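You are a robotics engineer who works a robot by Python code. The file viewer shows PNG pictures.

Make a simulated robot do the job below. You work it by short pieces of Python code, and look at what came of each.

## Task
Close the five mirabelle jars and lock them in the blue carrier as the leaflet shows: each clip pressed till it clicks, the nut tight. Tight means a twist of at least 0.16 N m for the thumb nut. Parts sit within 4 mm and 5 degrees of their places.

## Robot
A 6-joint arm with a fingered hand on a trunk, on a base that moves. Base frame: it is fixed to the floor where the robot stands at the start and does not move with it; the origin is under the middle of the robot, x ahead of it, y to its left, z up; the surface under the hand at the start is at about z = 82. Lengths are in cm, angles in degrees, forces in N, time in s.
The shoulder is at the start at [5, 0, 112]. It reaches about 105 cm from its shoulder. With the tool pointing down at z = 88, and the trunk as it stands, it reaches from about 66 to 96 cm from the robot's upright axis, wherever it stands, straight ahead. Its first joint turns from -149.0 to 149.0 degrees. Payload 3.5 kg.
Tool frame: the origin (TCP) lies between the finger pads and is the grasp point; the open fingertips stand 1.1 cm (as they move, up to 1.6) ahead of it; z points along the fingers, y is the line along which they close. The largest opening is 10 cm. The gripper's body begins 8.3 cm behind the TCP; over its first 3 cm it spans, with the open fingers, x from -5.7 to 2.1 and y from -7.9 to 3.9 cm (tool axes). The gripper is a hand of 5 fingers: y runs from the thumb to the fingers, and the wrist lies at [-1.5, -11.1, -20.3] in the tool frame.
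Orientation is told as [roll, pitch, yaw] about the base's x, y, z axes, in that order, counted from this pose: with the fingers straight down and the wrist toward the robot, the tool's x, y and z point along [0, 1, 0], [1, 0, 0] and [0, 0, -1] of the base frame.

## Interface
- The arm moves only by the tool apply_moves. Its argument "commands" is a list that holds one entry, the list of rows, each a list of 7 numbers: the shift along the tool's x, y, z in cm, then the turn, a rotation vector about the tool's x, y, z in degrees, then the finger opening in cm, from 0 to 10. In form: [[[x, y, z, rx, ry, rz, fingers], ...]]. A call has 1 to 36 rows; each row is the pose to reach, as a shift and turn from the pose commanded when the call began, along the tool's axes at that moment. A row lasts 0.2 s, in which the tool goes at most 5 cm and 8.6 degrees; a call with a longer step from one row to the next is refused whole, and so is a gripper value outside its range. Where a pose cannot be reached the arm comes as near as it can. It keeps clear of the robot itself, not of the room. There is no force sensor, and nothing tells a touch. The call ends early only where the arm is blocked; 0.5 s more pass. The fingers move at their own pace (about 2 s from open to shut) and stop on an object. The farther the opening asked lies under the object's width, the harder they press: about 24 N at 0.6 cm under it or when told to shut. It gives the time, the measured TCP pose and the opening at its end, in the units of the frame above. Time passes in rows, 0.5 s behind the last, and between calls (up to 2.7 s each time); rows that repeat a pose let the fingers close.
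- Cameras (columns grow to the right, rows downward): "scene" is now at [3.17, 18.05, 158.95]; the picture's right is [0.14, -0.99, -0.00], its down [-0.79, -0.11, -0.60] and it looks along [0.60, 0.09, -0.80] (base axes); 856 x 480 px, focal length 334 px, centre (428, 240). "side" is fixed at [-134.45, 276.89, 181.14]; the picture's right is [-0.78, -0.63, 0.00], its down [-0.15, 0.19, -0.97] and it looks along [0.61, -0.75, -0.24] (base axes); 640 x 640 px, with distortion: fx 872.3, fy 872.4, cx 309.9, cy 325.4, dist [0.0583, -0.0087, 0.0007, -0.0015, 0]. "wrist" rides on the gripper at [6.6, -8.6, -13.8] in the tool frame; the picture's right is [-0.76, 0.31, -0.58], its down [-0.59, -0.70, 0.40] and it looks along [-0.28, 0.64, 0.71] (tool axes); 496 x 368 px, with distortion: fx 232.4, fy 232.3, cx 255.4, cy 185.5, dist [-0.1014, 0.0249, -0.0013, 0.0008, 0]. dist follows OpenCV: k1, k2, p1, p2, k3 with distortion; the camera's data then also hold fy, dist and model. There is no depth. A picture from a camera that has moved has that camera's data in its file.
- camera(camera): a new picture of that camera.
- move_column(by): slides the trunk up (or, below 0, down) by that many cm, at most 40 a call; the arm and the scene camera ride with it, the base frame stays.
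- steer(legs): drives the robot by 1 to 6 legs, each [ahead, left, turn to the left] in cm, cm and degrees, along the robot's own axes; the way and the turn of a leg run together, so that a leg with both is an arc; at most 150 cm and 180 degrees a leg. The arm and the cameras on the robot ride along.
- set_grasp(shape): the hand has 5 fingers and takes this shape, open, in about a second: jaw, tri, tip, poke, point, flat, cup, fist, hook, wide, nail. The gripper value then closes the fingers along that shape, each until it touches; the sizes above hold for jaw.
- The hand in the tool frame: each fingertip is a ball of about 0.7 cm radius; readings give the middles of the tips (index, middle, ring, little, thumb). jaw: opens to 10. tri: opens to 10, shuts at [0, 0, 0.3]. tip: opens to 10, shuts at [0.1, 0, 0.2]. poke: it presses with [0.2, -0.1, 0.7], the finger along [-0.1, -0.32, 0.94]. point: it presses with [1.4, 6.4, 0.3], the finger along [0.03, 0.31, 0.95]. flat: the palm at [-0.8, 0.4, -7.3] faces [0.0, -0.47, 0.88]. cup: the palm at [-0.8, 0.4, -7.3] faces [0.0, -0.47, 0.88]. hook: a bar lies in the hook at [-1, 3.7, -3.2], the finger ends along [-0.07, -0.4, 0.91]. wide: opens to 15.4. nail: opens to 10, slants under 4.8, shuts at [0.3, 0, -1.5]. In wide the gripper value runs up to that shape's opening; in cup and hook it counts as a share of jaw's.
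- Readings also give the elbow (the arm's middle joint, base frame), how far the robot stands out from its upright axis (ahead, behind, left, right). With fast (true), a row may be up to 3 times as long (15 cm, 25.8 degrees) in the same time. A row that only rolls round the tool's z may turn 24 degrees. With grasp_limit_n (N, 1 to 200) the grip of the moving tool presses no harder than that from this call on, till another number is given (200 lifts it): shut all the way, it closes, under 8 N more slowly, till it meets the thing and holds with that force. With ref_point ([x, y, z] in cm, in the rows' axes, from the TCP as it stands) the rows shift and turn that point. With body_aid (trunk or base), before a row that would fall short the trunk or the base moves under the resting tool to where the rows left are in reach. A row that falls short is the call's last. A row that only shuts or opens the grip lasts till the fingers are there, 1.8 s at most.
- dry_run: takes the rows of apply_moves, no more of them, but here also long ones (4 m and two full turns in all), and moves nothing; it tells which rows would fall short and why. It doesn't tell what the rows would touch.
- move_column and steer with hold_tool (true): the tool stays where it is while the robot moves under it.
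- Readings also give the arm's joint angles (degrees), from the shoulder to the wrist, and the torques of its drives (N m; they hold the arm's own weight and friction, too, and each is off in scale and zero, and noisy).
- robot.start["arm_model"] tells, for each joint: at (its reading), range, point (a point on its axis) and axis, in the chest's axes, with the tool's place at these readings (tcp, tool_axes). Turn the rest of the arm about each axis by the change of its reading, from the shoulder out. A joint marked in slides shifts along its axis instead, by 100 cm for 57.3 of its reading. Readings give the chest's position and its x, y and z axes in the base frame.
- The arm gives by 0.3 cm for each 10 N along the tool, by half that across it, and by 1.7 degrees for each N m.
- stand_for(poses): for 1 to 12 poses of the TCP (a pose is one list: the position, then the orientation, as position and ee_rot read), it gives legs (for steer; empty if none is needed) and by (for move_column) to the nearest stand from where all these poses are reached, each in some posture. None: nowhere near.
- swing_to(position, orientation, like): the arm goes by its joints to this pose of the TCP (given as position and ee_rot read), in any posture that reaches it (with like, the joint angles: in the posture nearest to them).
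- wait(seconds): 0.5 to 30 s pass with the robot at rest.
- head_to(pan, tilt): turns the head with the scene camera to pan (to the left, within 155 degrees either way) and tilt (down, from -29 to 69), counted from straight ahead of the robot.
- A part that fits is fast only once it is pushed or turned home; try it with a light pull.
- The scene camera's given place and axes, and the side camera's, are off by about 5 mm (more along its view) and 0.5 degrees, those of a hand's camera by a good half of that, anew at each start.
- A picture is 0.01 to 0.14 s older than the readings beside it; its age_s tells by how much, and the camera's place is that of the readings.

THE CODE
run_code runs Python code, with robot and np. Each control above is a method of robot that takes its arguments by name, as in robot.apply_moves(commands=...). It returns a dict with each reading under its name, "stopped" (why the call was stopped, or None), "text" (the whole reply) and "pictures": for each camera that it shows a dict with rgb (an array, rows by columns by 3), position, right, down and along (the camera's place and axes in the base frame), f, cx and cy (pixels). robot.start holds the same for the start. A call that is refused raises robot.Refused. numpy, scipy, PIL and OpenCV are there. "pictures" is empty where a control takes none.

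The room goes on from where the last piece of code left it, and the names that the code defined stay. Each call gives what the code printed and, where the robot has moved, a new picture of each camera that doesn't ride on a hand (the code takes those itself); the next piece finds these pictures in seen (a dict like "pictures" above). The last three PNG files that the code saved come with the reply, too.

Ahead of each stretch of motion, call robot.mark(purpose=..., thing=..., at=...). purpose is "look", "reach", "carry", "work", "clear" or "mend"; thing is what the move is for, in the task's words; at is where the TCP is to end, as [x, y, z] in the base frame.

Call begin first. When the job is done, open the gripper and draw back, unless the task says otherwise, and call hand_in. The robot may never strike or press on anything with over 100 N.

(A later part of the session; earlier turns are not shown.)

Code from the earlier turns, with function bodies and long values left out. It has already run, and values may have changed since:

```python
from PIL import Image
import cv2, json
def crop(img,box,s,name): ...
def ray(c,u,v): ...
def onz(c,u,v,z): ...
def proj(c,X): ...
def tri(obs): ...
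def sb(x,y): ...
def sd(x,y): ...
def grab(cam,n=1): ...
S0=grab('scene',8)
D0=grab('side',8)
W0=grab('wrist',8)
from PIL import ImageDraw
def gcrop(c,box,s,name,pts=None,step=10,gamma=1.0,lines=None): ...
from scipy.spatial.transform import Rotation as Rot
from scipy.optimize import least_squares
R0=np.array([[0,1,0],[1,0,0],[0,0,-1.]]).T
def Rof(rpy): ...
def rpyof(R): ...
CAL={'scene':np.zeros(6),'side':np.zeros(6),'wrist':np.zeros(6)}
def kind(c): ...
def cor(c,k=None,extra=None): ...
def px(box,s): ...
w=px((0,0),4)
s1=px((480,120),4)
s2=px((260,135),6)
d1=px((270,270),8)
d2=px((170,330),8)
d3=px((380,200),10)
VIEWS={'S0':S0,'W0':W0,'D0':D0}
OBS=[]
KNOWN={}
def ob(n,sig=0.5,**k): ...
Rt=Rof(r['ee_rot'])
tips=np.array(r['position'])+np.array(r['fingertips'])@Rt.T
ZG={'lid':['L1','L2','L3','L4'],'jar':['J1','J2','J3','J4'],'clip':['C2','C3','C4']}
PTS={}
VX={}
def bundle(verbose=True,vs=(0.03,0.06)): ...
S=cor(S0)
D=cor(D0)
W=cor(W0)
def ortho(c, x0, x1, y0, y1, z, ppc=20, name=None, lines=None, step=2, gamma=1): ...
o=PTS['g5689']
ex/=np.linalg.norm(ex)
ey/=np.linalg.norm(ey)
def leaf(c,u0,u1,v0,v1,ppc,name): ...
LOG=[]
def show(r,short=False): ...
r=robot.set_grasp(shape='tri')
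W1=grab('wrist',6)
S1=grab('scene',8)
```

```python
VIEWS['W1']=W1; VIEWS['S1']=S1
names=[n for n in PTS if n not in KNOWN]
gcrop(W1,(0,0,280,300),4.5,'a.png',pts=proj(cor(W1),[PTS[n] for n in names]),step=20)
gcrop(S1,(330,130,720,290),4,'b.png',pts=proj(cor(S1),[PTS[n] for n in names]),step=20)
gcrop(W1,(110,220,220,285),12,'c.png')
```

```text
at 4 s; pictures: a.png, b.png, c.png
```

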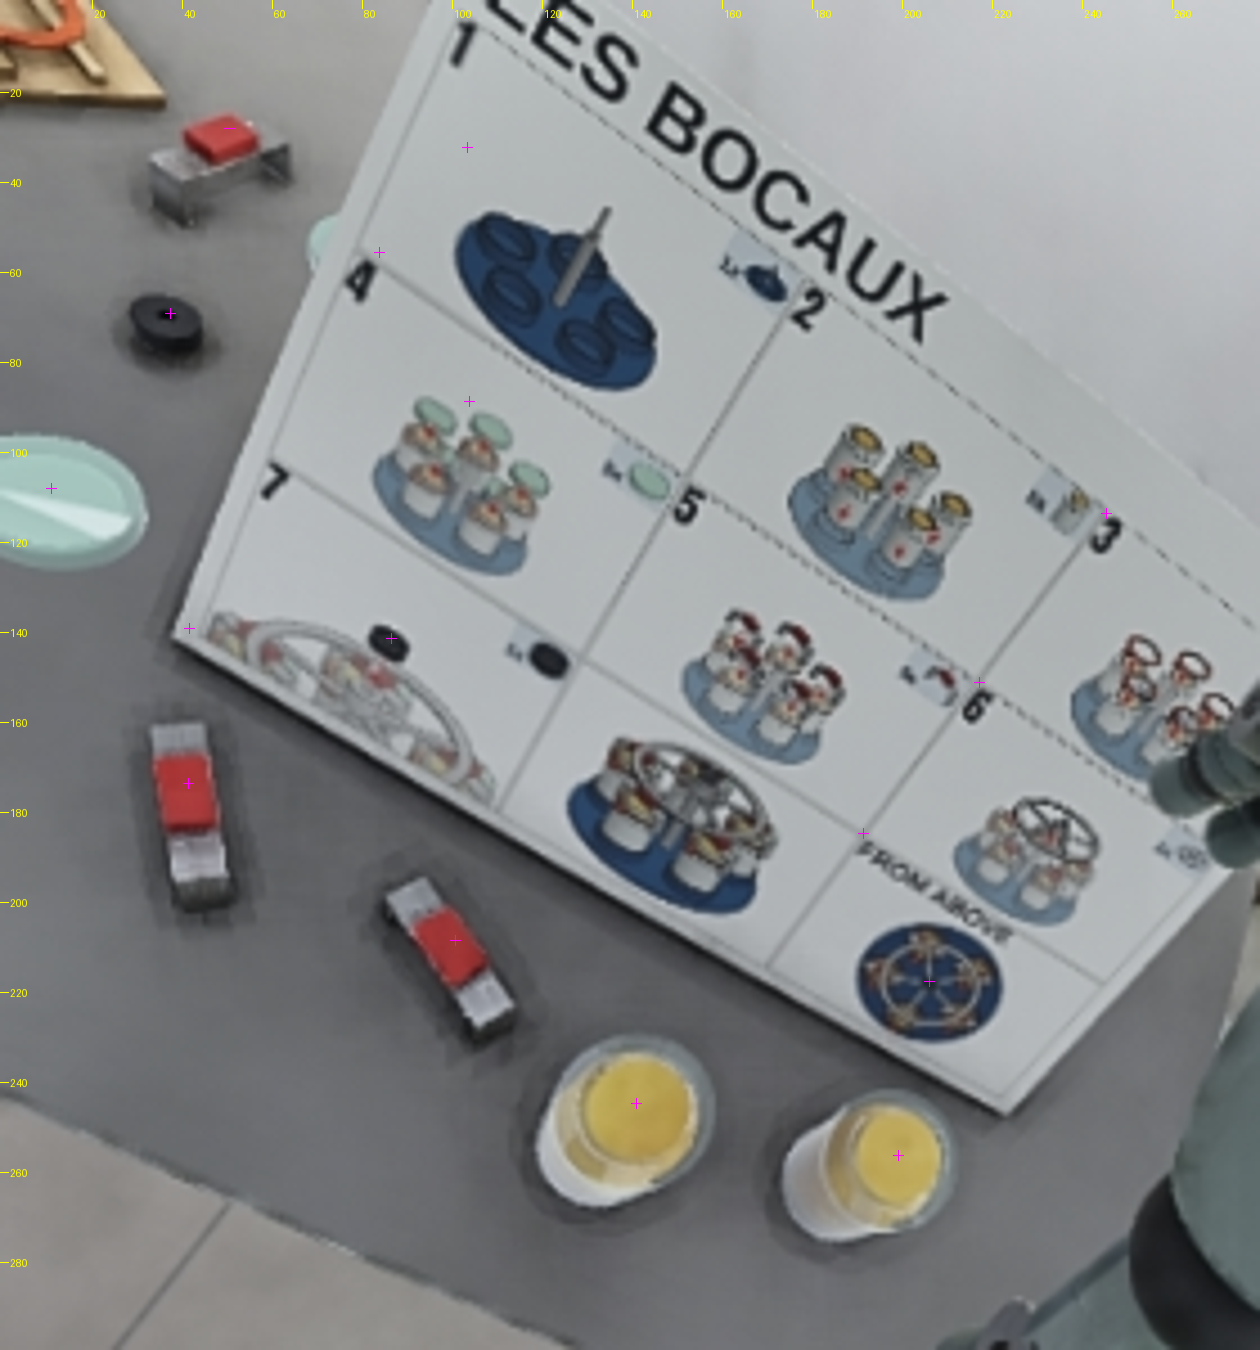

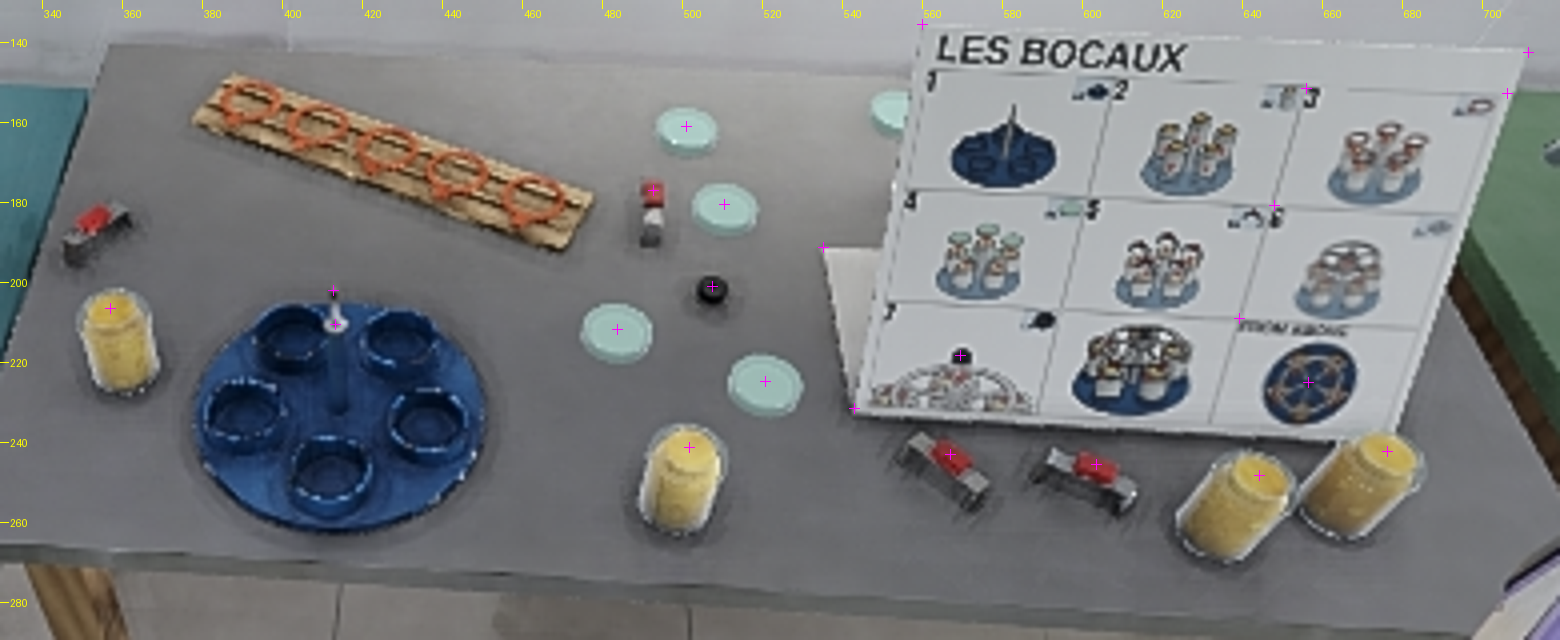

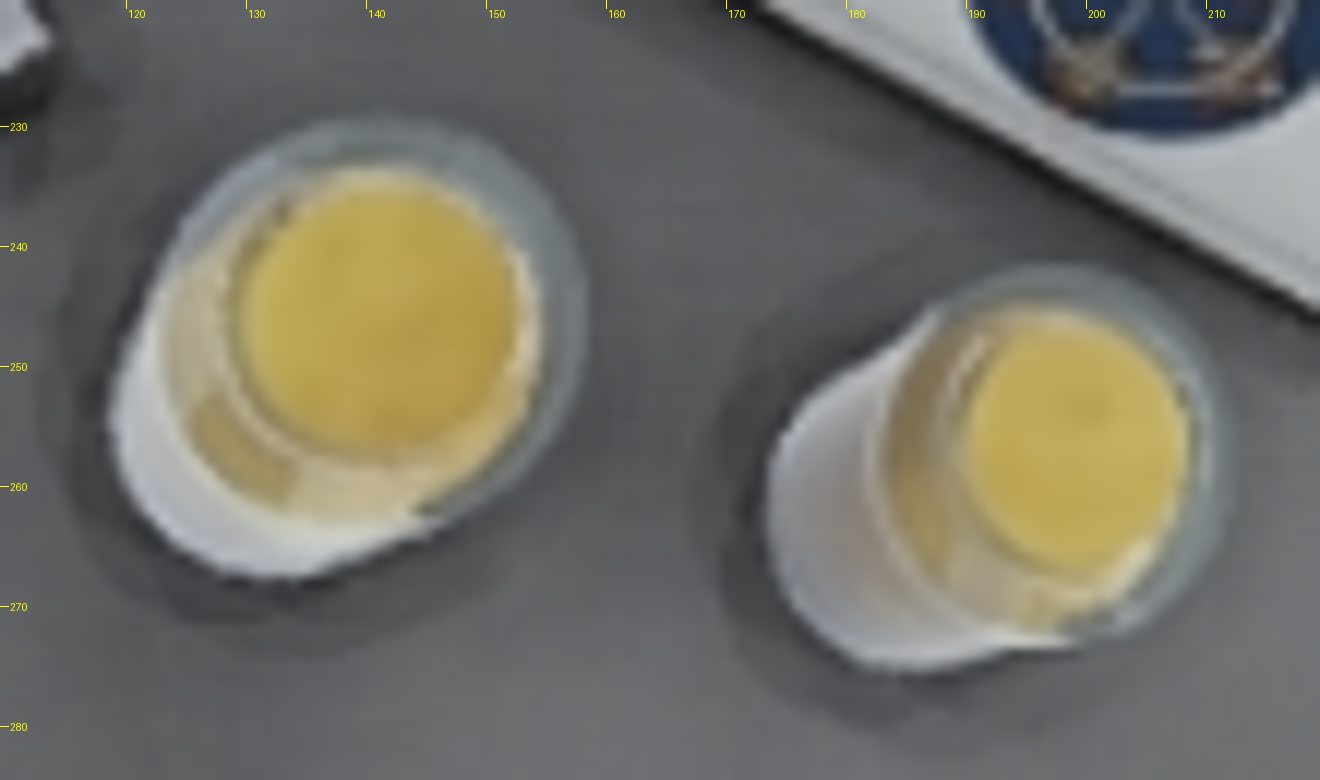

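```python
w1=px((0,0),4.5); s3=px((330,130),4); w1c=px((110,220),12)
ob('J3',W1=w1c(380,318),S1=s3(1257,474)); ob('J4',W1=w1c(1077,446),S1=s3(1386,452))
ob('C2',W1=w1(221,132),S1=s3(653,190)); ob('C3',W1=w1(185,791),S1=s3(951,457)); ob('C4',W1=w1(451,945),S1=s3(1097,465))
ob('nut',W1=w1(166,314),S1=s3(712,287)); ob('nut7',W1=w1(389,643),S1=s3(962,356)); ob('above',W1=w1(929,982),S1=s3(1309,383))
ob('g5689',W1=w1(861,838),S1=s3(1238,318)); ob('g2356',W1=w1(976,684),S1=s3(1272,207)); ob('g23',W1=w1(1100,513))
ob('lbr',W1=w1(1007,1114),W0=w(514,1016)); ob('lbl',W1=w1(173,636),S1=s3(853,414),sig=1)
ob('J2',S1=s3(689,448)); ob('J1',S1=s3(111,309)); ob('post',S1=s3(335,324)); ob('L1',S1=s3(617,329)); ob('L2',S1=s3(765,381)); ob('L3',S1=s3(687,126)); ob('L4',S1=s3(724,204)); ob('foot',S1=s3(823,247))
ob('rackc',W1=w1(166,97),S0=s2(946,378),S1=s3(568,247),D0=d2(880,262),sig=.8)
ob('C1',S0=s2(157,318),S1=s3(92,217)); ZG['clip'].append('C1')
ob('tip_th',W1=w(858,1235),sig=2); KNOWN['tip_th']=(np.array(LOG[-1]['position'])+Rof(LOG[-1]['ee_rot'])@LOG[-1]['fingertips'][4],0.1)
bundle(False)
print({n:PTS[n].round(2).tolist() for n in PTS})
for r_,c in ((robot.start,W0),(LOG[-1],W1)):
    print('cam in tool',Rof(r_['ee_rot']).T@(c['position']-np.array(r_['position'])))
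def circ(cx,cy,z,r,n=48):
    a=np.linspace(0,2*np.pi,n,endpoint=False); return np.stack([cx+r*np.cos(a),cy+r*np.sin(a),np.full(n,z)],1)
def fitc(P2):
    P2=np.array(P2)[:,:2]; A=np.c_[2*P2,np.ones(len(P2))]; s=np.linalg.lstsq(A,(P2**2).sum(1),rcond=None)[0]; r=np.sqrt(s[2]+s[0]**2+s[1]**2)
    return np.array([s[0],s[1],r,np.std(np.linalg.norm(P2-s[:2],axis=1)-r)])
c=cor(W0)
for z in (89.3,88.8,88.3): print('flange',z,fitc([onz(c,*w(*p),z) for p in [(66,1108),(90,1047),(150,997),(225,980),(300,1008),(328,1075),(308,1135),(250,1183),(180,1200),(100,1175)]]))
print('yellow',fitc([onz(c,*w(*p),PTS['J4'][2]) for p in [(117,1100),(150,1040),(215,1016),(270,1040),(281,1080),(250,1130),(185,1153),(135,1138)]]))
c=cor(W1)
for z in (89.3,88.8,88.3): print('flange',z,fitc([onz(c,*w1c(*p),z) for p in [(165,270),(230,175),(380,117),(510,165),(586,310),(555,430),(480,505)]]))
for z in (82,82.4):
  print('bottom',z,fitc([onz(c,*w1c(*p),z) for p in [(112,400),(120,480),(180,550),(270,578),(330,568)]]),fitc([onz(c,*w1c(*p),z) for p in [(810,400),(772,470),(775,570),(830,645),(910,670),(950,662)]]))
# ---- kinematics
AM=robot.start['arm_model']; WC=np.array([-1.5,-11.1,-20.3])
def ikinfo(p,R,base,zs=119.8):
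    h=np.radians(base[2]); sh=np.array([base[0]+5*np.cos(h),base[1]+5*np.sin(h),zs]); wv=np.array(p)+R@WC-sh; L=np.linalg.norm(wv); f=wv/L
    a=R@np.array([0,0.6023,0.7983]); q5=np.degrees(np.arccos(f@a))
    return dict(L=round(L,1),q1=round(-np.degrees(np.arctan2(f[1],f[0]))+base[2],1),q2=round(90+np.degrees(np.arcsin(f[2])),1),q5=round(q5,1))
CMD={'p':np.array([52.6,-22.45,116.43]),'R':Rof([0,0,-0.09]),'g':10.}
def Ry(yaw): return Rof([0,0,yaw])
def plan(wps,smooth=2):
    # wps: (p,R or None,g or None,v cm/row [,deg/row])
    p0,Rr,g=CMD['p'],CMD['R'],CMD['g']; T=[0];Ps=[p0];Rs=[Rr];Gs=[g]
    for wp in wps:
        p=Ps[-1] if wp[0] is None else np.array(wp[0],float); R=Rs[-1] if wp[1] is None else (Ry(wp[1]) if np.isscalar(wp[1]) else wp[1]); g=Gs[-1] if wp[2] is None else wp[2]
        ang=np.degrees(Rot.from_matrix(Rs[-1].T@R).magnitude()); wmax=wp[4] if len(wp)>4 else 8.0
        T.append(T[-1]+max(np.linalg.norm(p-Ps[-1])/wp[3],ang/wmax,1e-3)); Ps.append(p);Rs.append(R);Gs.append(g)
    T=np.array(T); from scipy.spatial.transform import Slerp
    n=int(np.ceil(T[-1]+smooth-1e-6)); T=T*(n-smooth)/T[-1] if n>smooth else T
    sl=Slerp(T,Rot.from_matrix(np.array(Rs))); Ps=np.array(Ps); out=[]
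    for i in range(1,n+1):
        ts=np.clip(np.linspace(i-smooth,i,9),0,T[-1])
        p=np.array([np.interp(ts,T,Ps[:,k]).mean() for k in range(3)]); R=sl(ts).mean().as_matrix()
        j=min(max(np.searchsorted(T,ts.mean()+1e-9),1),len(T)-1)
        out.append((p,R,Gs[j]))
    out[-1]=(Ps[-1],Rs[-1],Gs[-1]); return out
def torows(seq):
    return [list(map(float,np.r_[CMD['R'].T@(p-CMD['p']),np.degrees(Rot.from_matrix(CMD['R'].T@R).as_rotvec()),g])) for p,R,g in seq]
ERR=[]
def runseq(seq,short=True,**kw):
    for i in range(0,len(seq),36):
        part=seq[i:i+36]; r=robot.apply_moves(commands=[torows(part)],**kw)
        CMD.update(p=part[-1][0],R=part[-1][1],g=part[-1][2]); show(r,short)
        e=np.array(r['position'])-CMD['p']; er=np.degrees(Rot.from_matrix(Rof(r['ee_rot'])@CMD['R'].T).as_rotvec()); ERR.append(np.r_[e,er]); print('  rows',len(part),'err',e.round(2),er.round(1))
        if r['stopped'] or np.linalg.norm(e)>1.5: print(r['text']); raise RuntimeError('stopped')
    return r
def go(wps,smooth=2,short=True,**kw): return runseq(plan(wps,smooth),short,**kw)
def grip(g,short=False,**kw): return runseq([(CMD['p'],CMD['R'],g)],short,**kw)
def dry(wps):
    seq=plan(wps); r=robot.dry_run(commands=[torows(seq[:36])]); print(len(seq),r['text'])
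dry([([58.6,-27.9,94],-20,8.5,4.5)])
```

```text
scene [ 0.16 -0.07  0.51  0.48 -0.04 -0.08] +- [0.3  0.28 0.31 0.2  0.16 0.12]
side [ 0.03  0.07 -0.28 -0.4   0.06  0.01] +- [0.39 0.38 0.68 0.09 0.09 0.19]
wrist [ 0.26  0.2   0.03  0.07  0.18 -0.1 ] +- [0.11 0.13 0.23 0.17 0.21 0.17]
{'C2': [83.57, 24.85, 85.27], 'C3': [57.08, 1.59, 85.26], 'C4': [57.67, -9.12, 85.27], 'J1': [59.11, 67.31, 89.34], 'J2': [51.72, 21.99, 89.34], 'J3': [55.04, -18.28, 89.34], 'J4': [58.58, -27.96, 89.34], 'L1': [68.72, 27.07, 82.82], 'L2': [64.71, 14.85, 82.82], 'L3': [96.18, 21.58, 82.81], 'L4': [85.57, 18.02, 82.82], 'above': [67.46, -26.28, 86.51], 'foot': [81.77, 9.22, 82.3], 'g23': [77.97, -18.8, 105.65], 'g2356': [73.53, -19.19, 98.43], 'g5689': [69.28, -19.47, 90.75], 'gtr': [78.21, -32.13, 106.51], 'index0': [71.35, -38.75, 108.45], 'lbl': [62.82, 7.76, 82.33], 'ltl': [78.22, 8.78, 108.04], 'ltr': [80.16, -32.84, 108.64], 'nut': [74.53, 19.22, 83.24], 'nut7': [65.9, 0.45, 86.91], 'post': [57.19, 48.9, 92.47], 'rod': [57.3, 48.94, 95.96], 'tfl': [41.06, 76.23, 80.84], 'thumb0': [59.92, -39.3, 108.17], 'C1': [73.41, 73.58, 85.26], 'lbr': [65.69, -33.94, 82.94], 'rackc': [81.15, 31.57, 81.25], 'tip_th': [46.76, -22.49, 116.22]}
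cam in tool [  6.776  -8.686 -13.837]
cam in tool [  6.631  -8.472 -13.782]
flange 89.3 [ 58.663 -28.137   2.861   0.024]
flange 88.8 [ 58.687 -28.065   2.904   0.024]
flange 88.3 [ 58.71  -27.994   2.948   0.024]
yellow [ 58.665 -28.019   1.788   0.012]
flange 89.3 [ 54.916 -18.367   2.824   0.023]
flange 88.8 [ 55.048 -18.394   2.858   0.023]
flange 88.3 [ 55.181 -18.422   2.893   0.023]
bottom 82 [ 54.943 -18.373   2.522   0.008] [ 58.732 -28.067   2.637   0.02 ]
bottom 82.4 [ 54.853 -18.355   2.501   0.008] [ 58.61  -27.968   2.616   0.02 ]
8 every row is in reach
fingertips at the last pose, as now bent (base frame): [[64.0, -29.0, 94.1], [63.6, -30.7, 93.7], [56.3, -29.6, 97.7], [56.1, -30.7, 98.2], [53.1, -25.9, 93.8]]
at 4 s; pictures: scene, side
```

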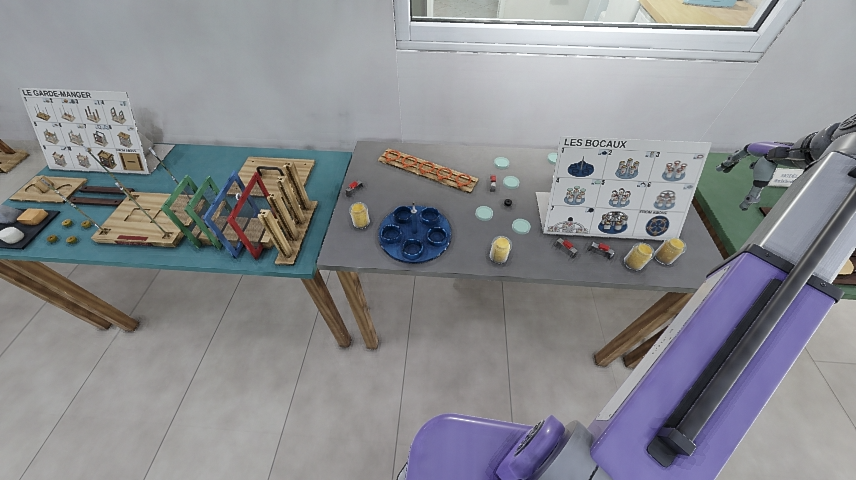

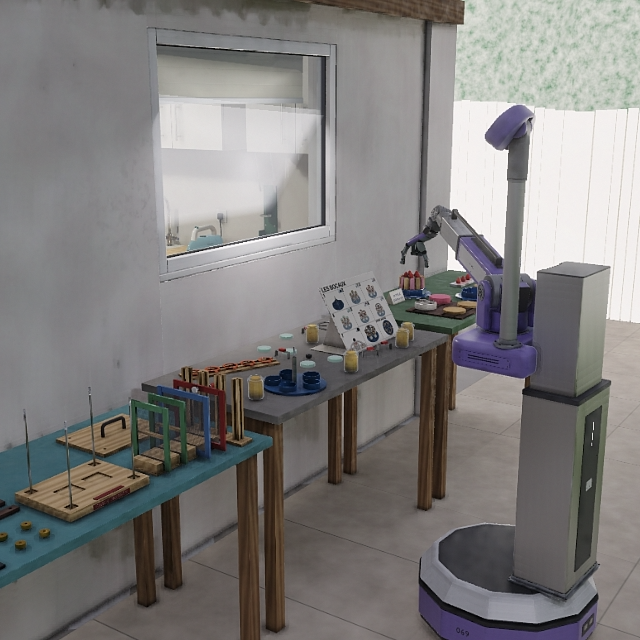

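```python
CMD['p']=np.array([52.58,-22.45,116.5])
r=go([([58.6,-28.0,92.5],-20,8.0,4.5)],short=False)
CT=np.array([6.7,-8.58,-13.8])
def camtcp(c):
    c=c.get('raw',c); M=np.stack([c['right'],c['down'],c['along']],1); U,_,Vt=np.linalg.svd(M); M=U@Vt
    R=M@MC.T; return np.array(c['position'])-R@CT,R
M=np.stack([W0['right'],W0['down'],W0['along']],1); MC=R0.T@M; U,_,Vt=np.linalg.svd(MC); MC=U@Vt
def look(n=4,name=None):
    c=grab('wrist',n); p,R=camtcp(c); c['cmd']=dict(CMD); c['rd']=LOG[-1]
    print('cam tcp',p.round(2),'-cmd',(p-CMD['p']).round(2),np.degrees(Rot.from_matrix(R@CMD['R'].T).as_rotvec()).round(2))
    if name: VIEWS[name]=c
    return c
W2=look(6,'W2'); c=cor(W2); J=PTS['J4']
gcrop(W2,(0,0,496,368),2.5,'a.png',step=20)
gcrop(W2,(100,180,260,320),8,'b.png',lines=[proj(c,circ(J[0],J[1],89.34,1.8)),proj(c,circ(J[0],J[1],88.5,2.9)),proj(c,circ(J[0],J[1],82,2.6))])
D1=grab('side',6); gcrop(D1,(370,260,470,360),10,'c.png')
```

```text
t 7.0 pos [58.91, -27.93, 92.49] rot [0.1, -0.1, -19.9] open 8.09 stopped None
 tips [[0.75, 4.69, 0.26], [-0.88, 4.78, 0.36], [-2.48, -1.73, -4.03], [-3.28, -1.64, -4.83], [-0.01, -4.78, 0.36]]
 q [37.2, 84.4, 0.0, 12.8, 13.8, -49.3, -23.1] tau [-0.29, 17.29, -0.76, -1.98, 0.67, 0.42, 0.27]
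 base [-13.18, 16.96, 0.0] chest [-12.99, 16.79, 119.76] -0.09
  rows 8 err [ 0.31  0.07 -0.01] [ 0.1 -0.1  0.1]
cam tcp [ 58.6  -27.94  92.57] -cmd [-0.    0.06  0.07] [-0.06 -0.09  0.04]
at 7 s; pictures: scene, side, a.png, b.png, c.png
```

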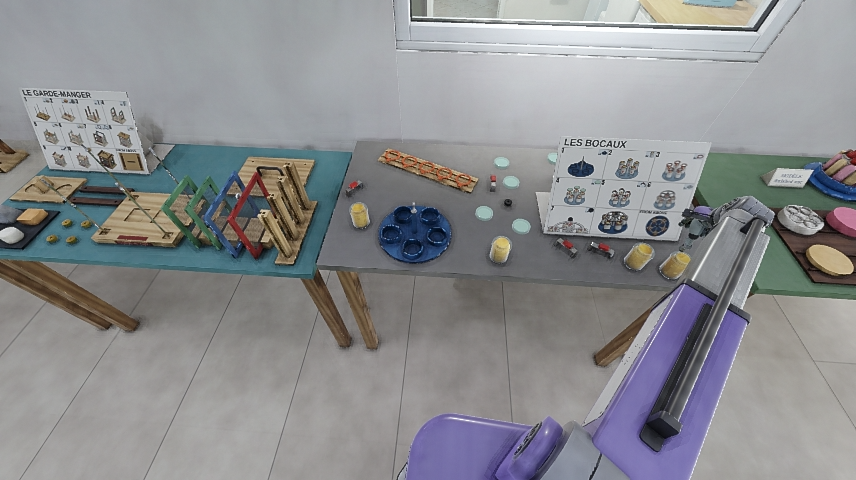

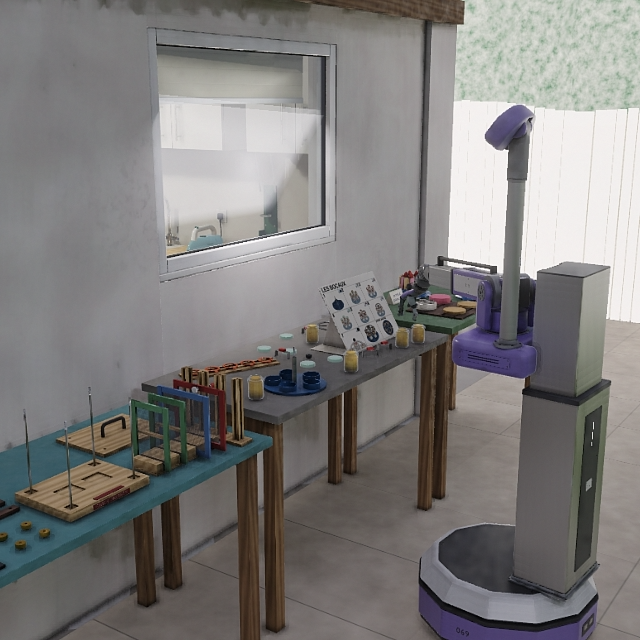

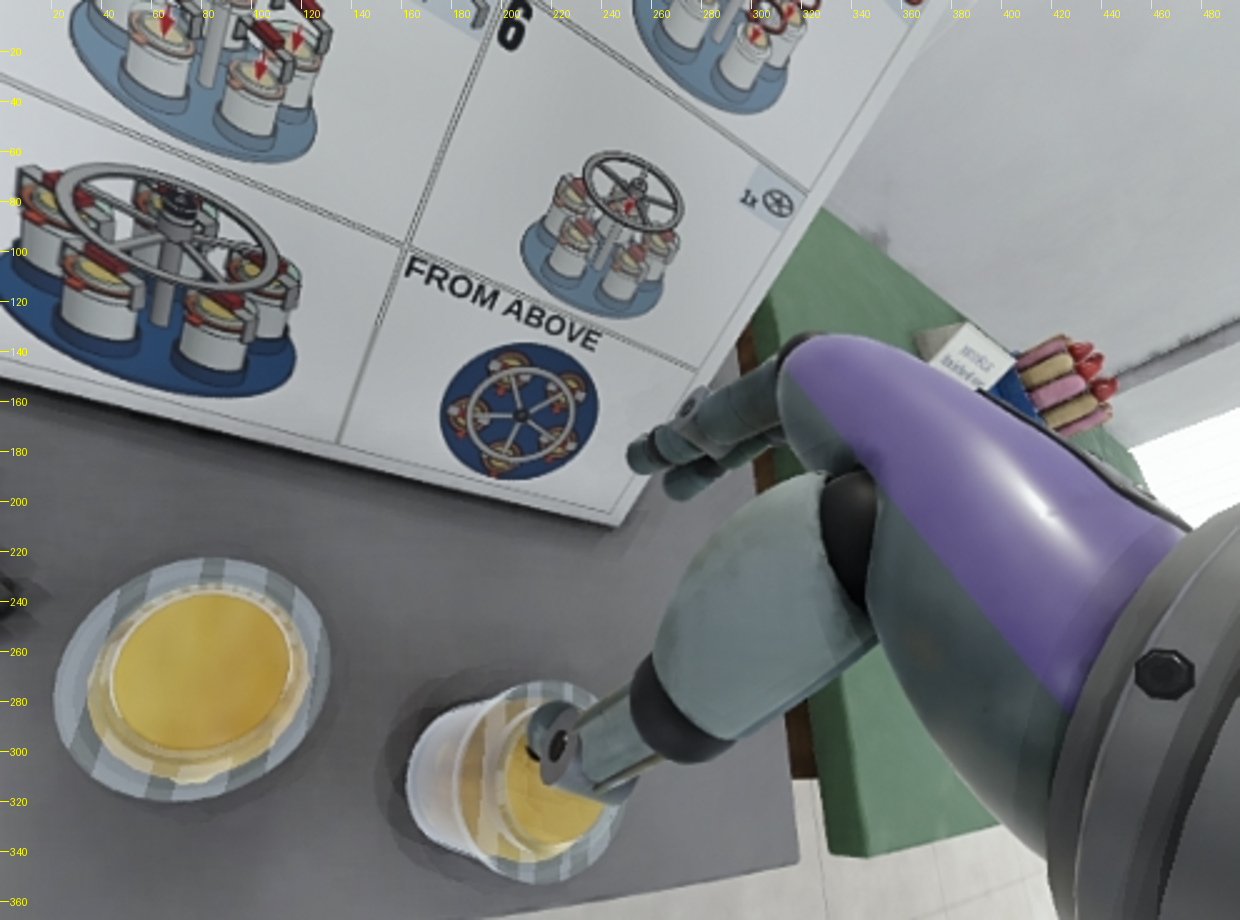

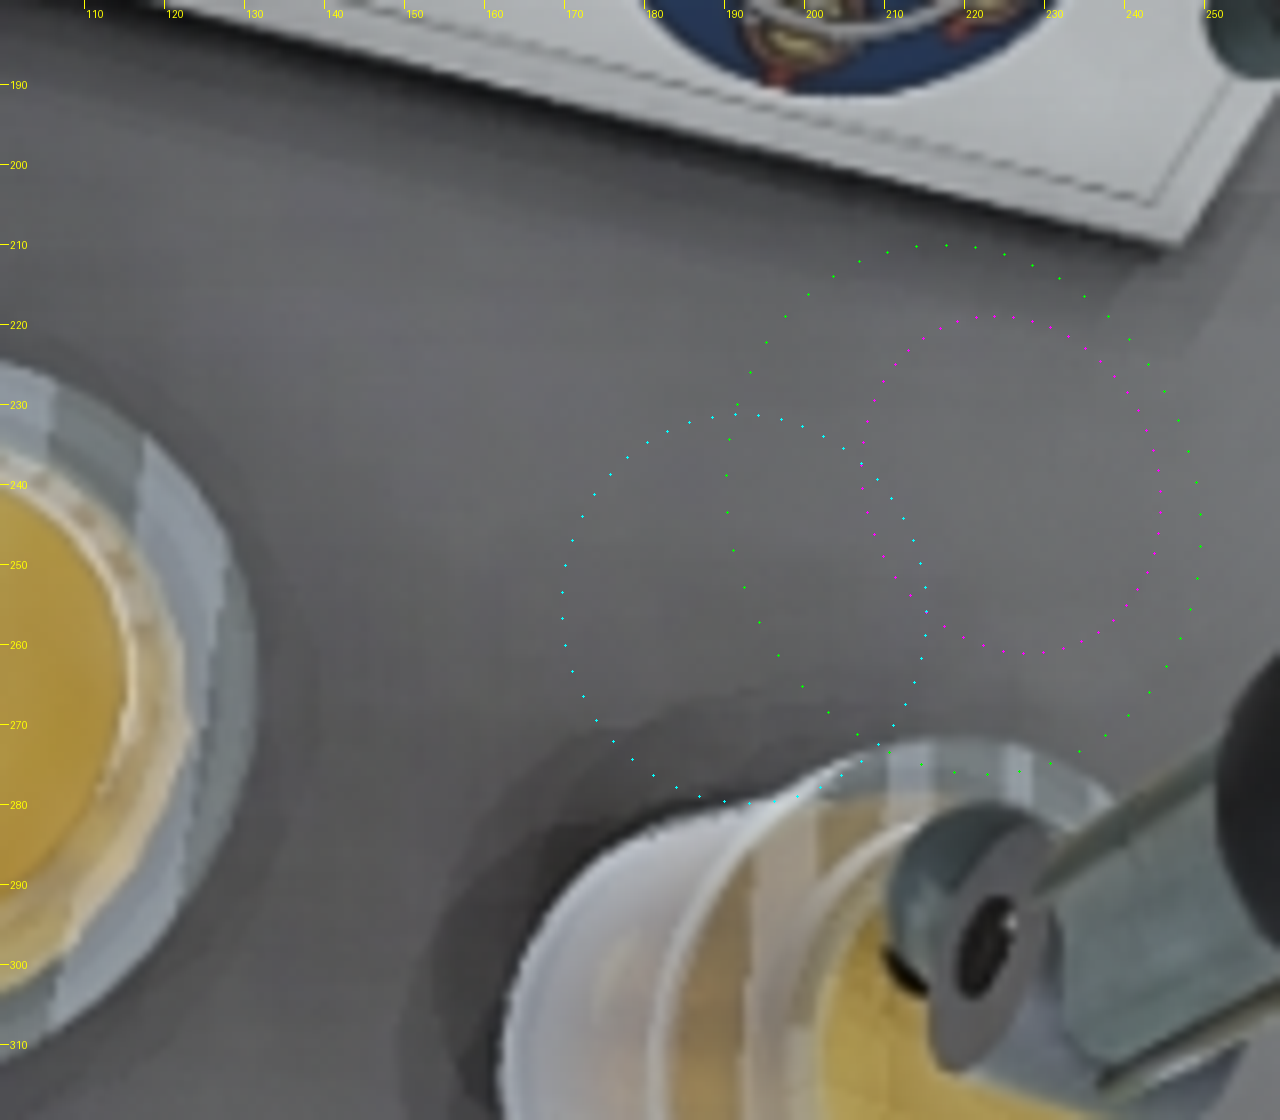

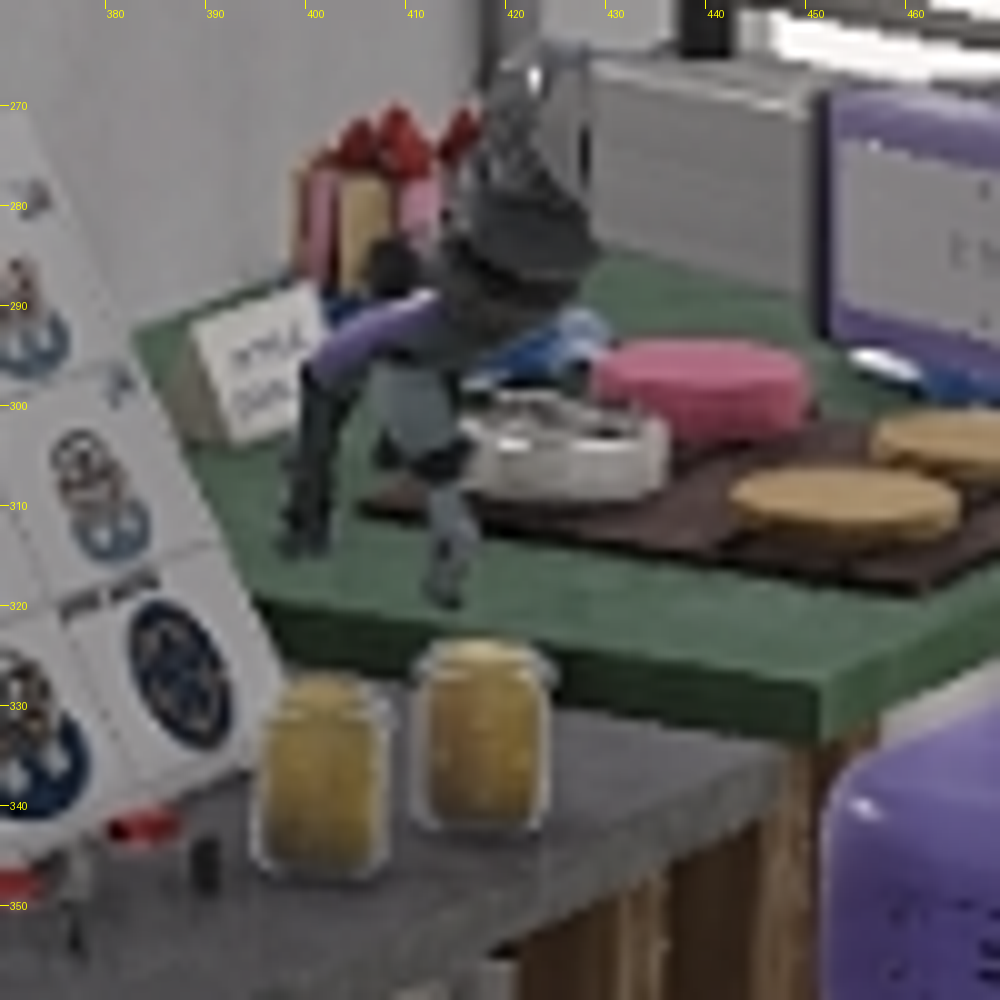

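```python
S2=grab('scene',8); VIEWS['S2']=S2
df=np.abs(S2['rgb'].astype(int)-S1['rgb']).max(2); Image.fromarray(np.clip(df*4,0,255).astype(np.uint8)).crop((300,100,856,320)).resize((1390,550)).save('a.png')
W2b=look(6); print(np.abs(W2b['rgb'].astype(int)-W2['rgb']).mean())
gcrop(W2,(150,255,270,365),10,'b.png')
gcrop(W2,(10,210,145,330),9,'c.png')
print(onz(cor(S2),676,256,89.34),onz(cor(D1),417.7,324.3,89.34))
```

```text
cam tcp [ 58.6  -27.94  92.57] -cmd [-0.    0.06  0.07] [-0.06 -0.09  0.04]
4.24307320885928
[ 53.554 -26.443  89.34 ] [ 53.839 -28.368  89.34 ]
at 7 s; pictures: a.png, b.png, c.png
```

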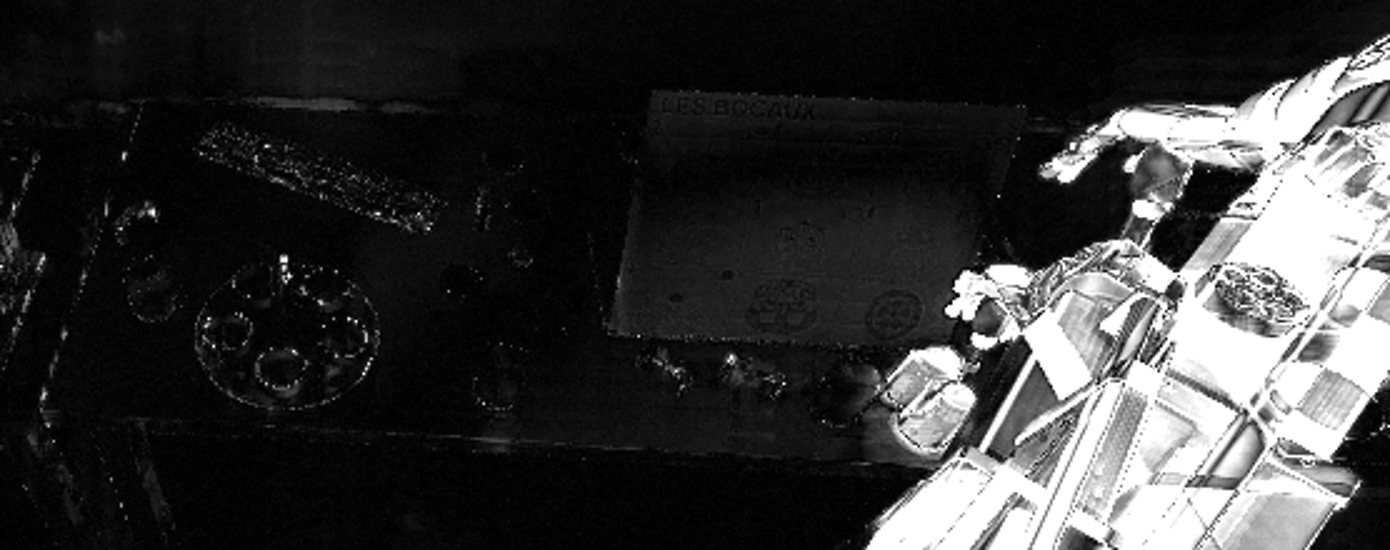

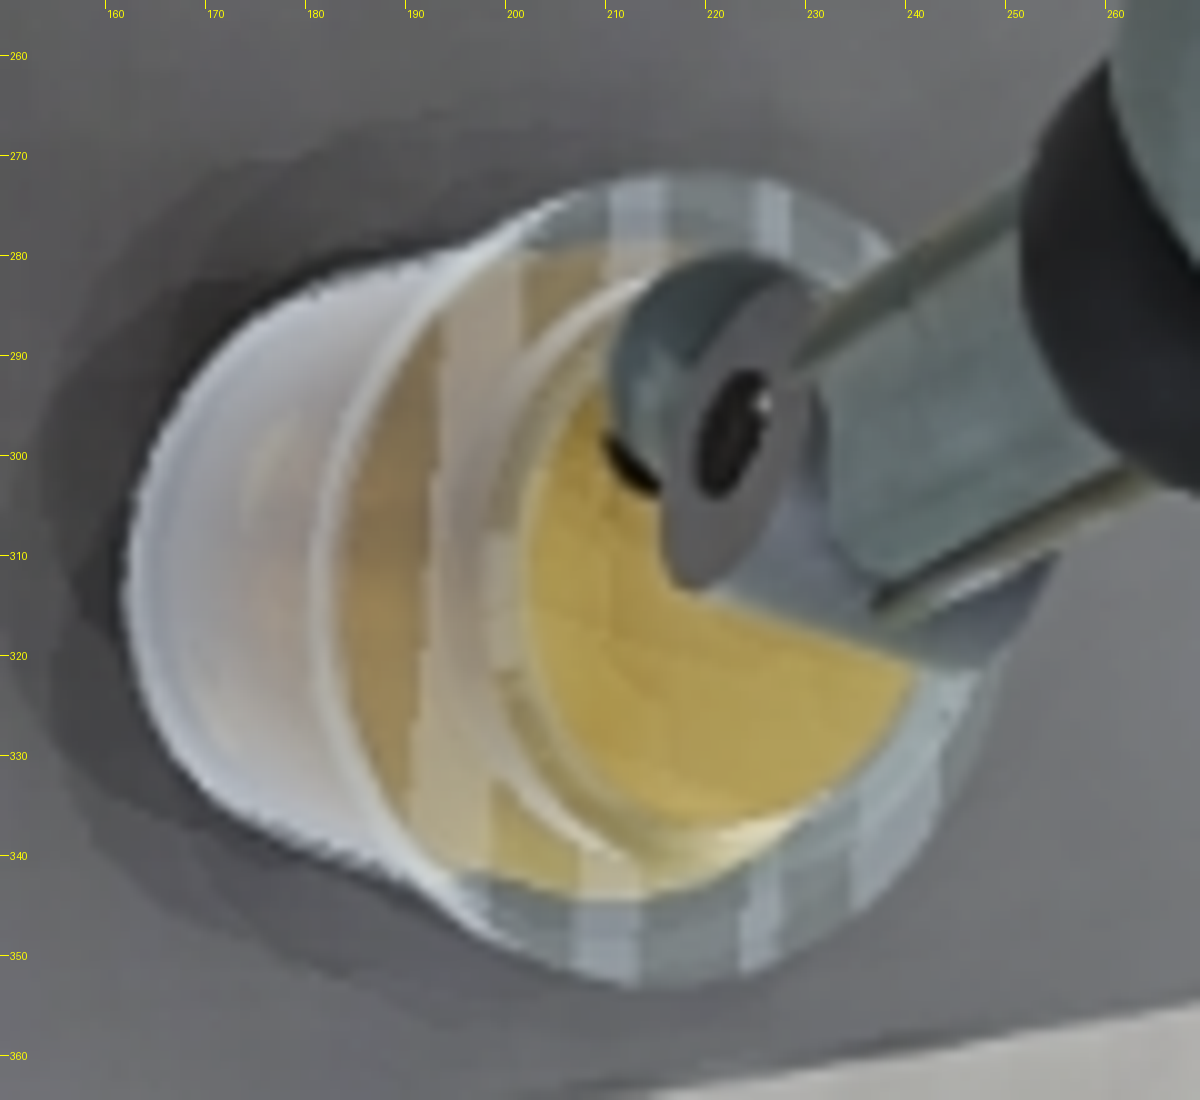

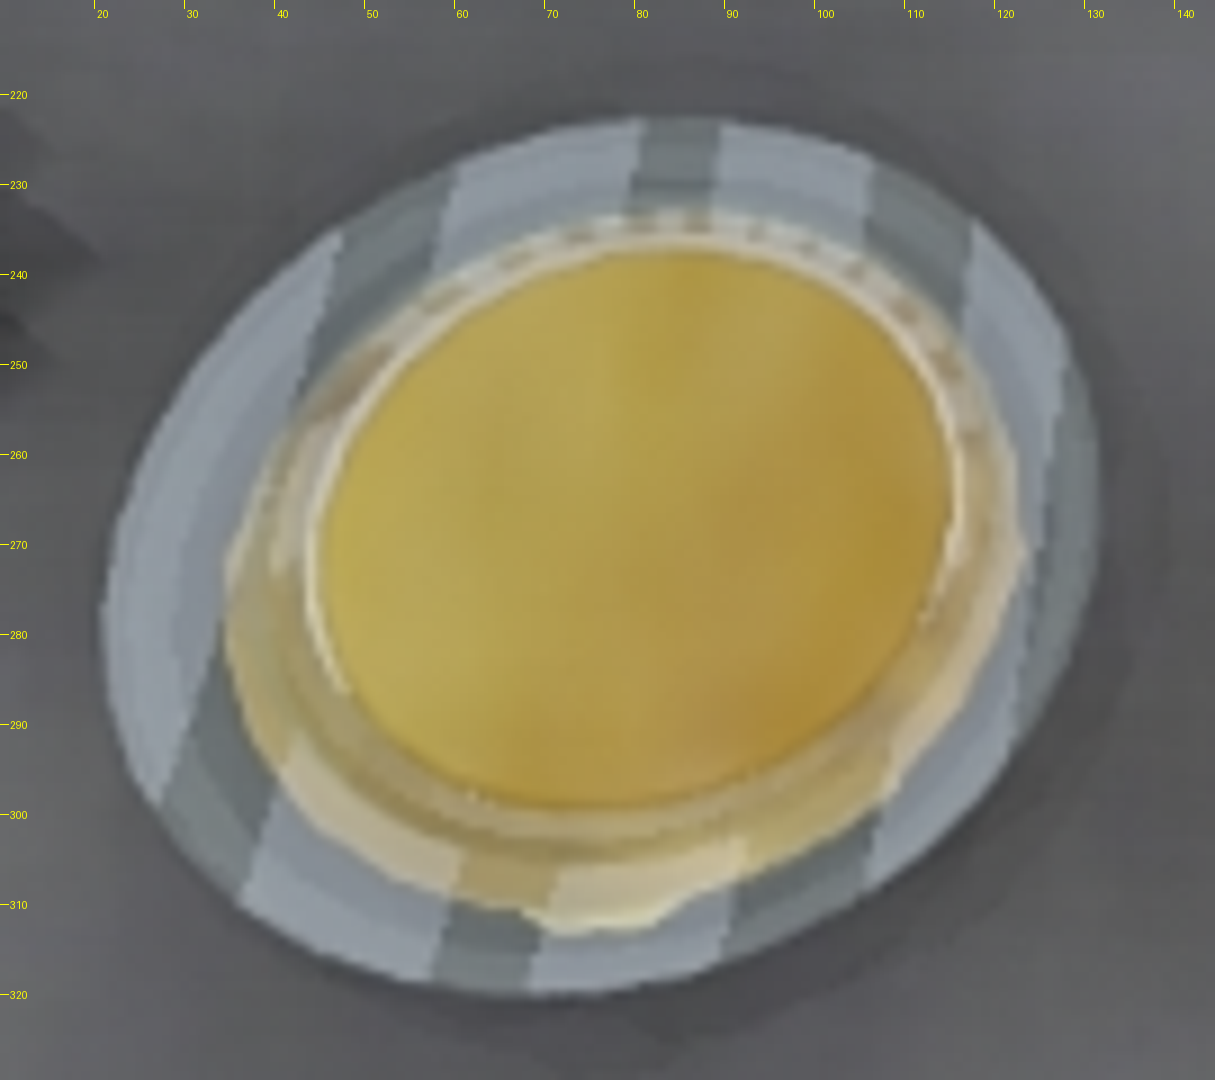

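```python
wa=px((0,0),2.5); wb=px((150,255),10); wc=px((10,210),9)
ob('above',W2=wa(520,414)); ob('g5689',W2=wa(407,246),sig=.7); ob('lbr',W2=wa(619,526),sig=.7)
c=cor(W2)
y3=[(318,530),(345,425),(420,335),(540,270),(680,248),(820,280),(915,360),(953,470),(930,590),(860,690),(740,770),(590,803),(460,785),(365,710)]
f3=[(100,620),(135,450),(220,330),(340,232),(460,160),(640,117),(870,158),(975,220),(1065,350),(1098,510),(1075,640),(1010,760),(870,890),(725,960),(530,993),(430,985),(240,905),(160,805)]
k=fitc([onz(c,*wc(*p),89.34) for p in y3]); print('J3 yellow',k); ob('J3',W2=tuple(proj(c,[k[0],k[1],89.34])[0]),sig=.4)
bundle(False); c=cor(W2); zt=PTS['J3'][2]; print(PTS['J3'],PTS['L1'],PTS['post'],PTS['rod'])
print('J3 yellow',fitc([onz(c,*wc(*p),zt) for p in y3]))
print('J4 yellow',fitc([onz(c,*wb(*p),zt) for p in [(600,390),(545,470),(527,560),(540,670),(590,765),(690,827),(800,800),(880,735),(917,675)]]))
for z in (89,88.7,88.4,88.1):
    print(z,'J3 flange',fitc([onz(c,*wc(*p),z) for p in f3]),'J4 fl top',fitc([onz(c,*wb(*p),z) for p in [(610,180),(700,170),(790,182),(870,225),(520,240),(430,315),(360,425),(332,560),(350,720),(410,850),(490,925),(640,988),(780,965),(890,880),(970,750)]]))
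for z in (81.7,82,82.3): print('bottom',z,fitc([onz(c,*wb(*p),z) for p in [(340,272),(250,320),(170,420),(128,540),(128,650),(165,745),(230,805)]]))
```

```text
J3 yellow [ 54.777 -18.39    1.804   0.021]
scene [ 0.04 -0.07  0.24  0.37 -0.07 -0.14] +- [0.28 0.28 0.29 0.19 0.16 0.12]
side [ 0.07  0.06 -0.27 -0.41  0.07 -0.06] +- [0.39 0.38 0.67 0.09 0.09 0.19]
wrist [ 0.25  0.05 -0.18 -0.12  0.02 -0.26] +- [0.11 0.12 0.21 0.15 0.16 0.15]
[ 54.759 -18.196  89.417] [68.401 27.228 82.876] [56.87  49.054 92.522] [56.989 49.106 96.016]
J3 yellow [ 54.722 -18.211   1.816   0.022]
J4 yellow [ 53.004 -28.087   1.744   0.021]
89 J3 flange [ 54.686 -18.237   2.867   0.02 ] J4 fl top [ 53.064 -27.975   2.89    0.037]
88.7 J3 flange [ 54.72  -18.227   2.916   0.02 ] J4 fl top [ 53.071 -28.131   2.939   0.038]
88.4 J3 flange [ 54.755 -18.216   2.965   0.021] J4 fl top [ 53.077 -28.287   2.988   0.039]
88.1 J3 flange [ 54.789 -18.206   3.014   0.021] J4 fl top [ 53.084 -28.443   3.038   0.039]
bottom 81.7 [ 53.104 -28.347   2.766   0.024]
bottom 82 [ 53.098 -28.233   2.732   0.024]
bottom 82.3 [ 53.093 -28.118   2.699   0.024]
at 7 s; pictures: none, as the robot has not moved
```

```python
robot.mark(purpose='reach',thing='first mirabelle jar',at=[53.05,-28.15,87.4])
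r=go([([53.05,-28.2,92.0],None,None,3.5),([53.05,-28.2,87.3],None,None,2.2)],smooth=1)
c=look(2); cc=cor(c)
gcrop(c,(150,160,330,340),5,'a.png',lines=[proj(cc,circ(53.05,-28.15,89.4,1.8)),proj(cc,circ(53.05,-28.15,88.7,2.92)),proj(cc,circ(53.05,-28.15,82,2.7))])
```

```text
t 8.4 pos [53.14, -28.15, 87.19] rot [0.1, -0.1, -19.9] open 8.09 stopped None
  rows 5 err [ 0.09  0.05 -0.11] [ 0.1 -0.1  0.1]
cam tcp [ 53.09 -28.28  87.26] -cmd [ 0.04 -0.08 -0.04] [ 0.01 -0.09  0.14]
at 8 s; pictures: scene, side, a.png
```

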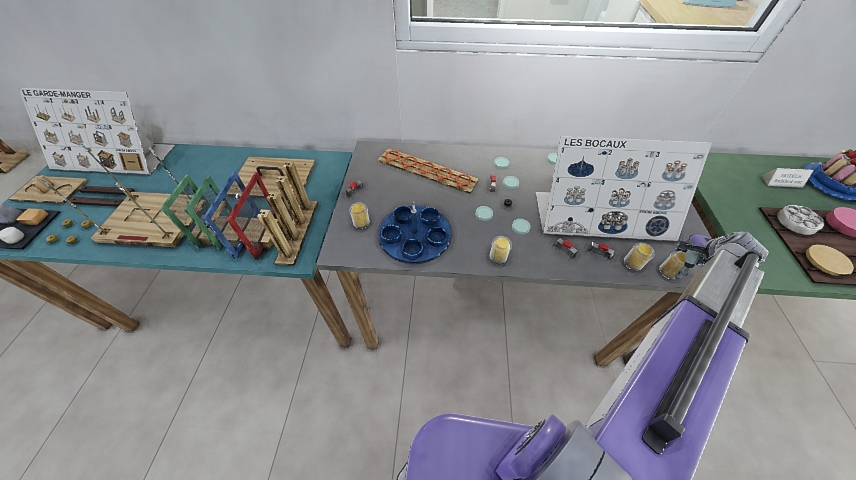

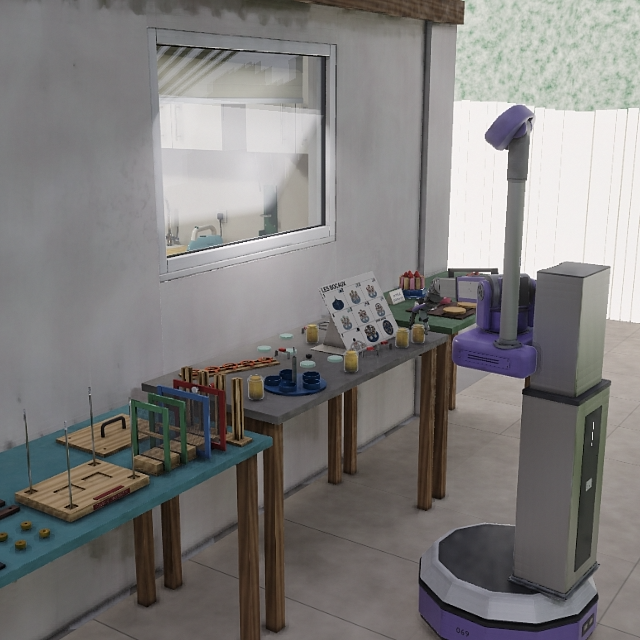

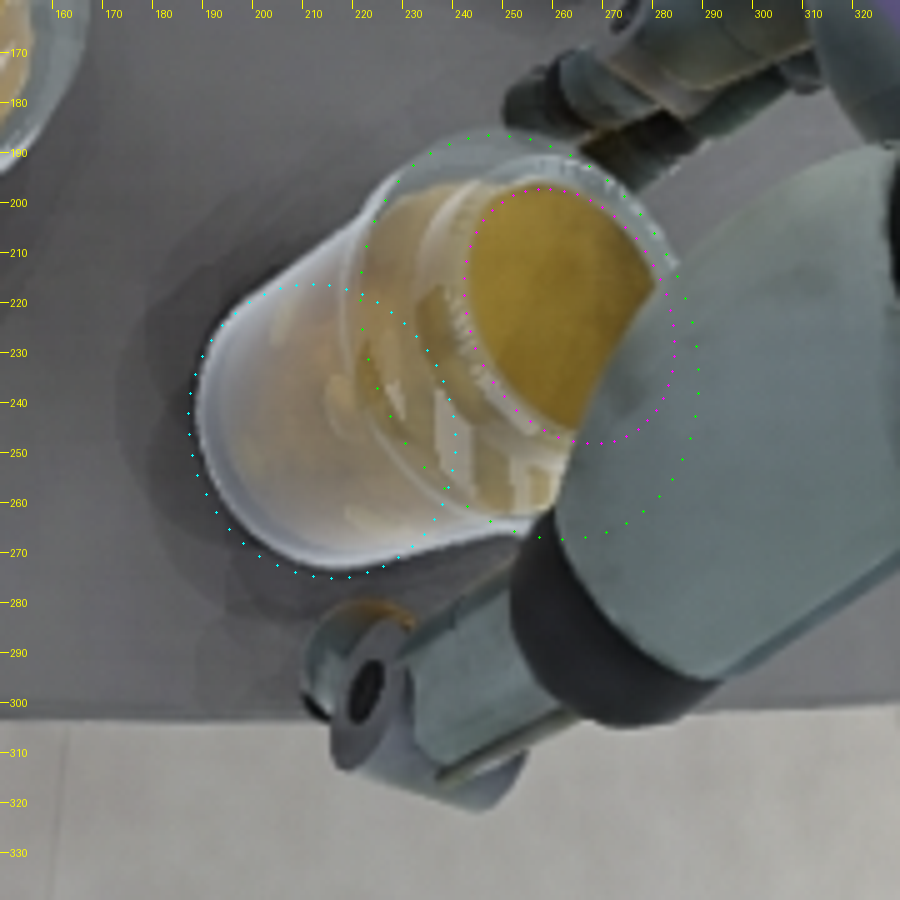

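```python
W3=c
r=grip(0,grasp_limit_n=16)
c=look(3); cc=cor(c)
gcrop(c,(150,160,330,340),5,'a.png',lines=[proj(cc,circ(53.05,-28.15,89.4,1.8)),proj(cc,circ(53.05,-28.15,88.7,2.92)),proj(cc,circ(53.05,-28.15,82,2.6))])
```

```text
t 10.8 pos [53.12, -28.15, 87.21] rot [0.1, 0.0, -19.9] open 5.02 stopped None
 tips [[0.77, 3.19, 0.41], [-0.91, 2.76, 0.44], [-2.34, -1.88, -4.69], [-3.25, -1.8, -5.72], [0.12, -3.19, 0.33]]
 q [40.3, 79.6, 0.0, 10.8, 17.2, -45.7, -28.8] tau [-0.24, 16.45, -0.71, -3.93, 0.84, 0.41, 0.23]
 base [-13.18, 16.96, 0.0] chest [-13.0, 16.79, 119.76] -0.09
  rows 1 err [ 0.07  0.05 -0.09] [ 0.1 -0.   0.1]
cam tcp [ 53.07 -28.27  87.28] -cmd [ 0.02 -0.07 -0.02] [0.01 0.01 0.13]
at 11 s; pictures: scene, side, a.png
```

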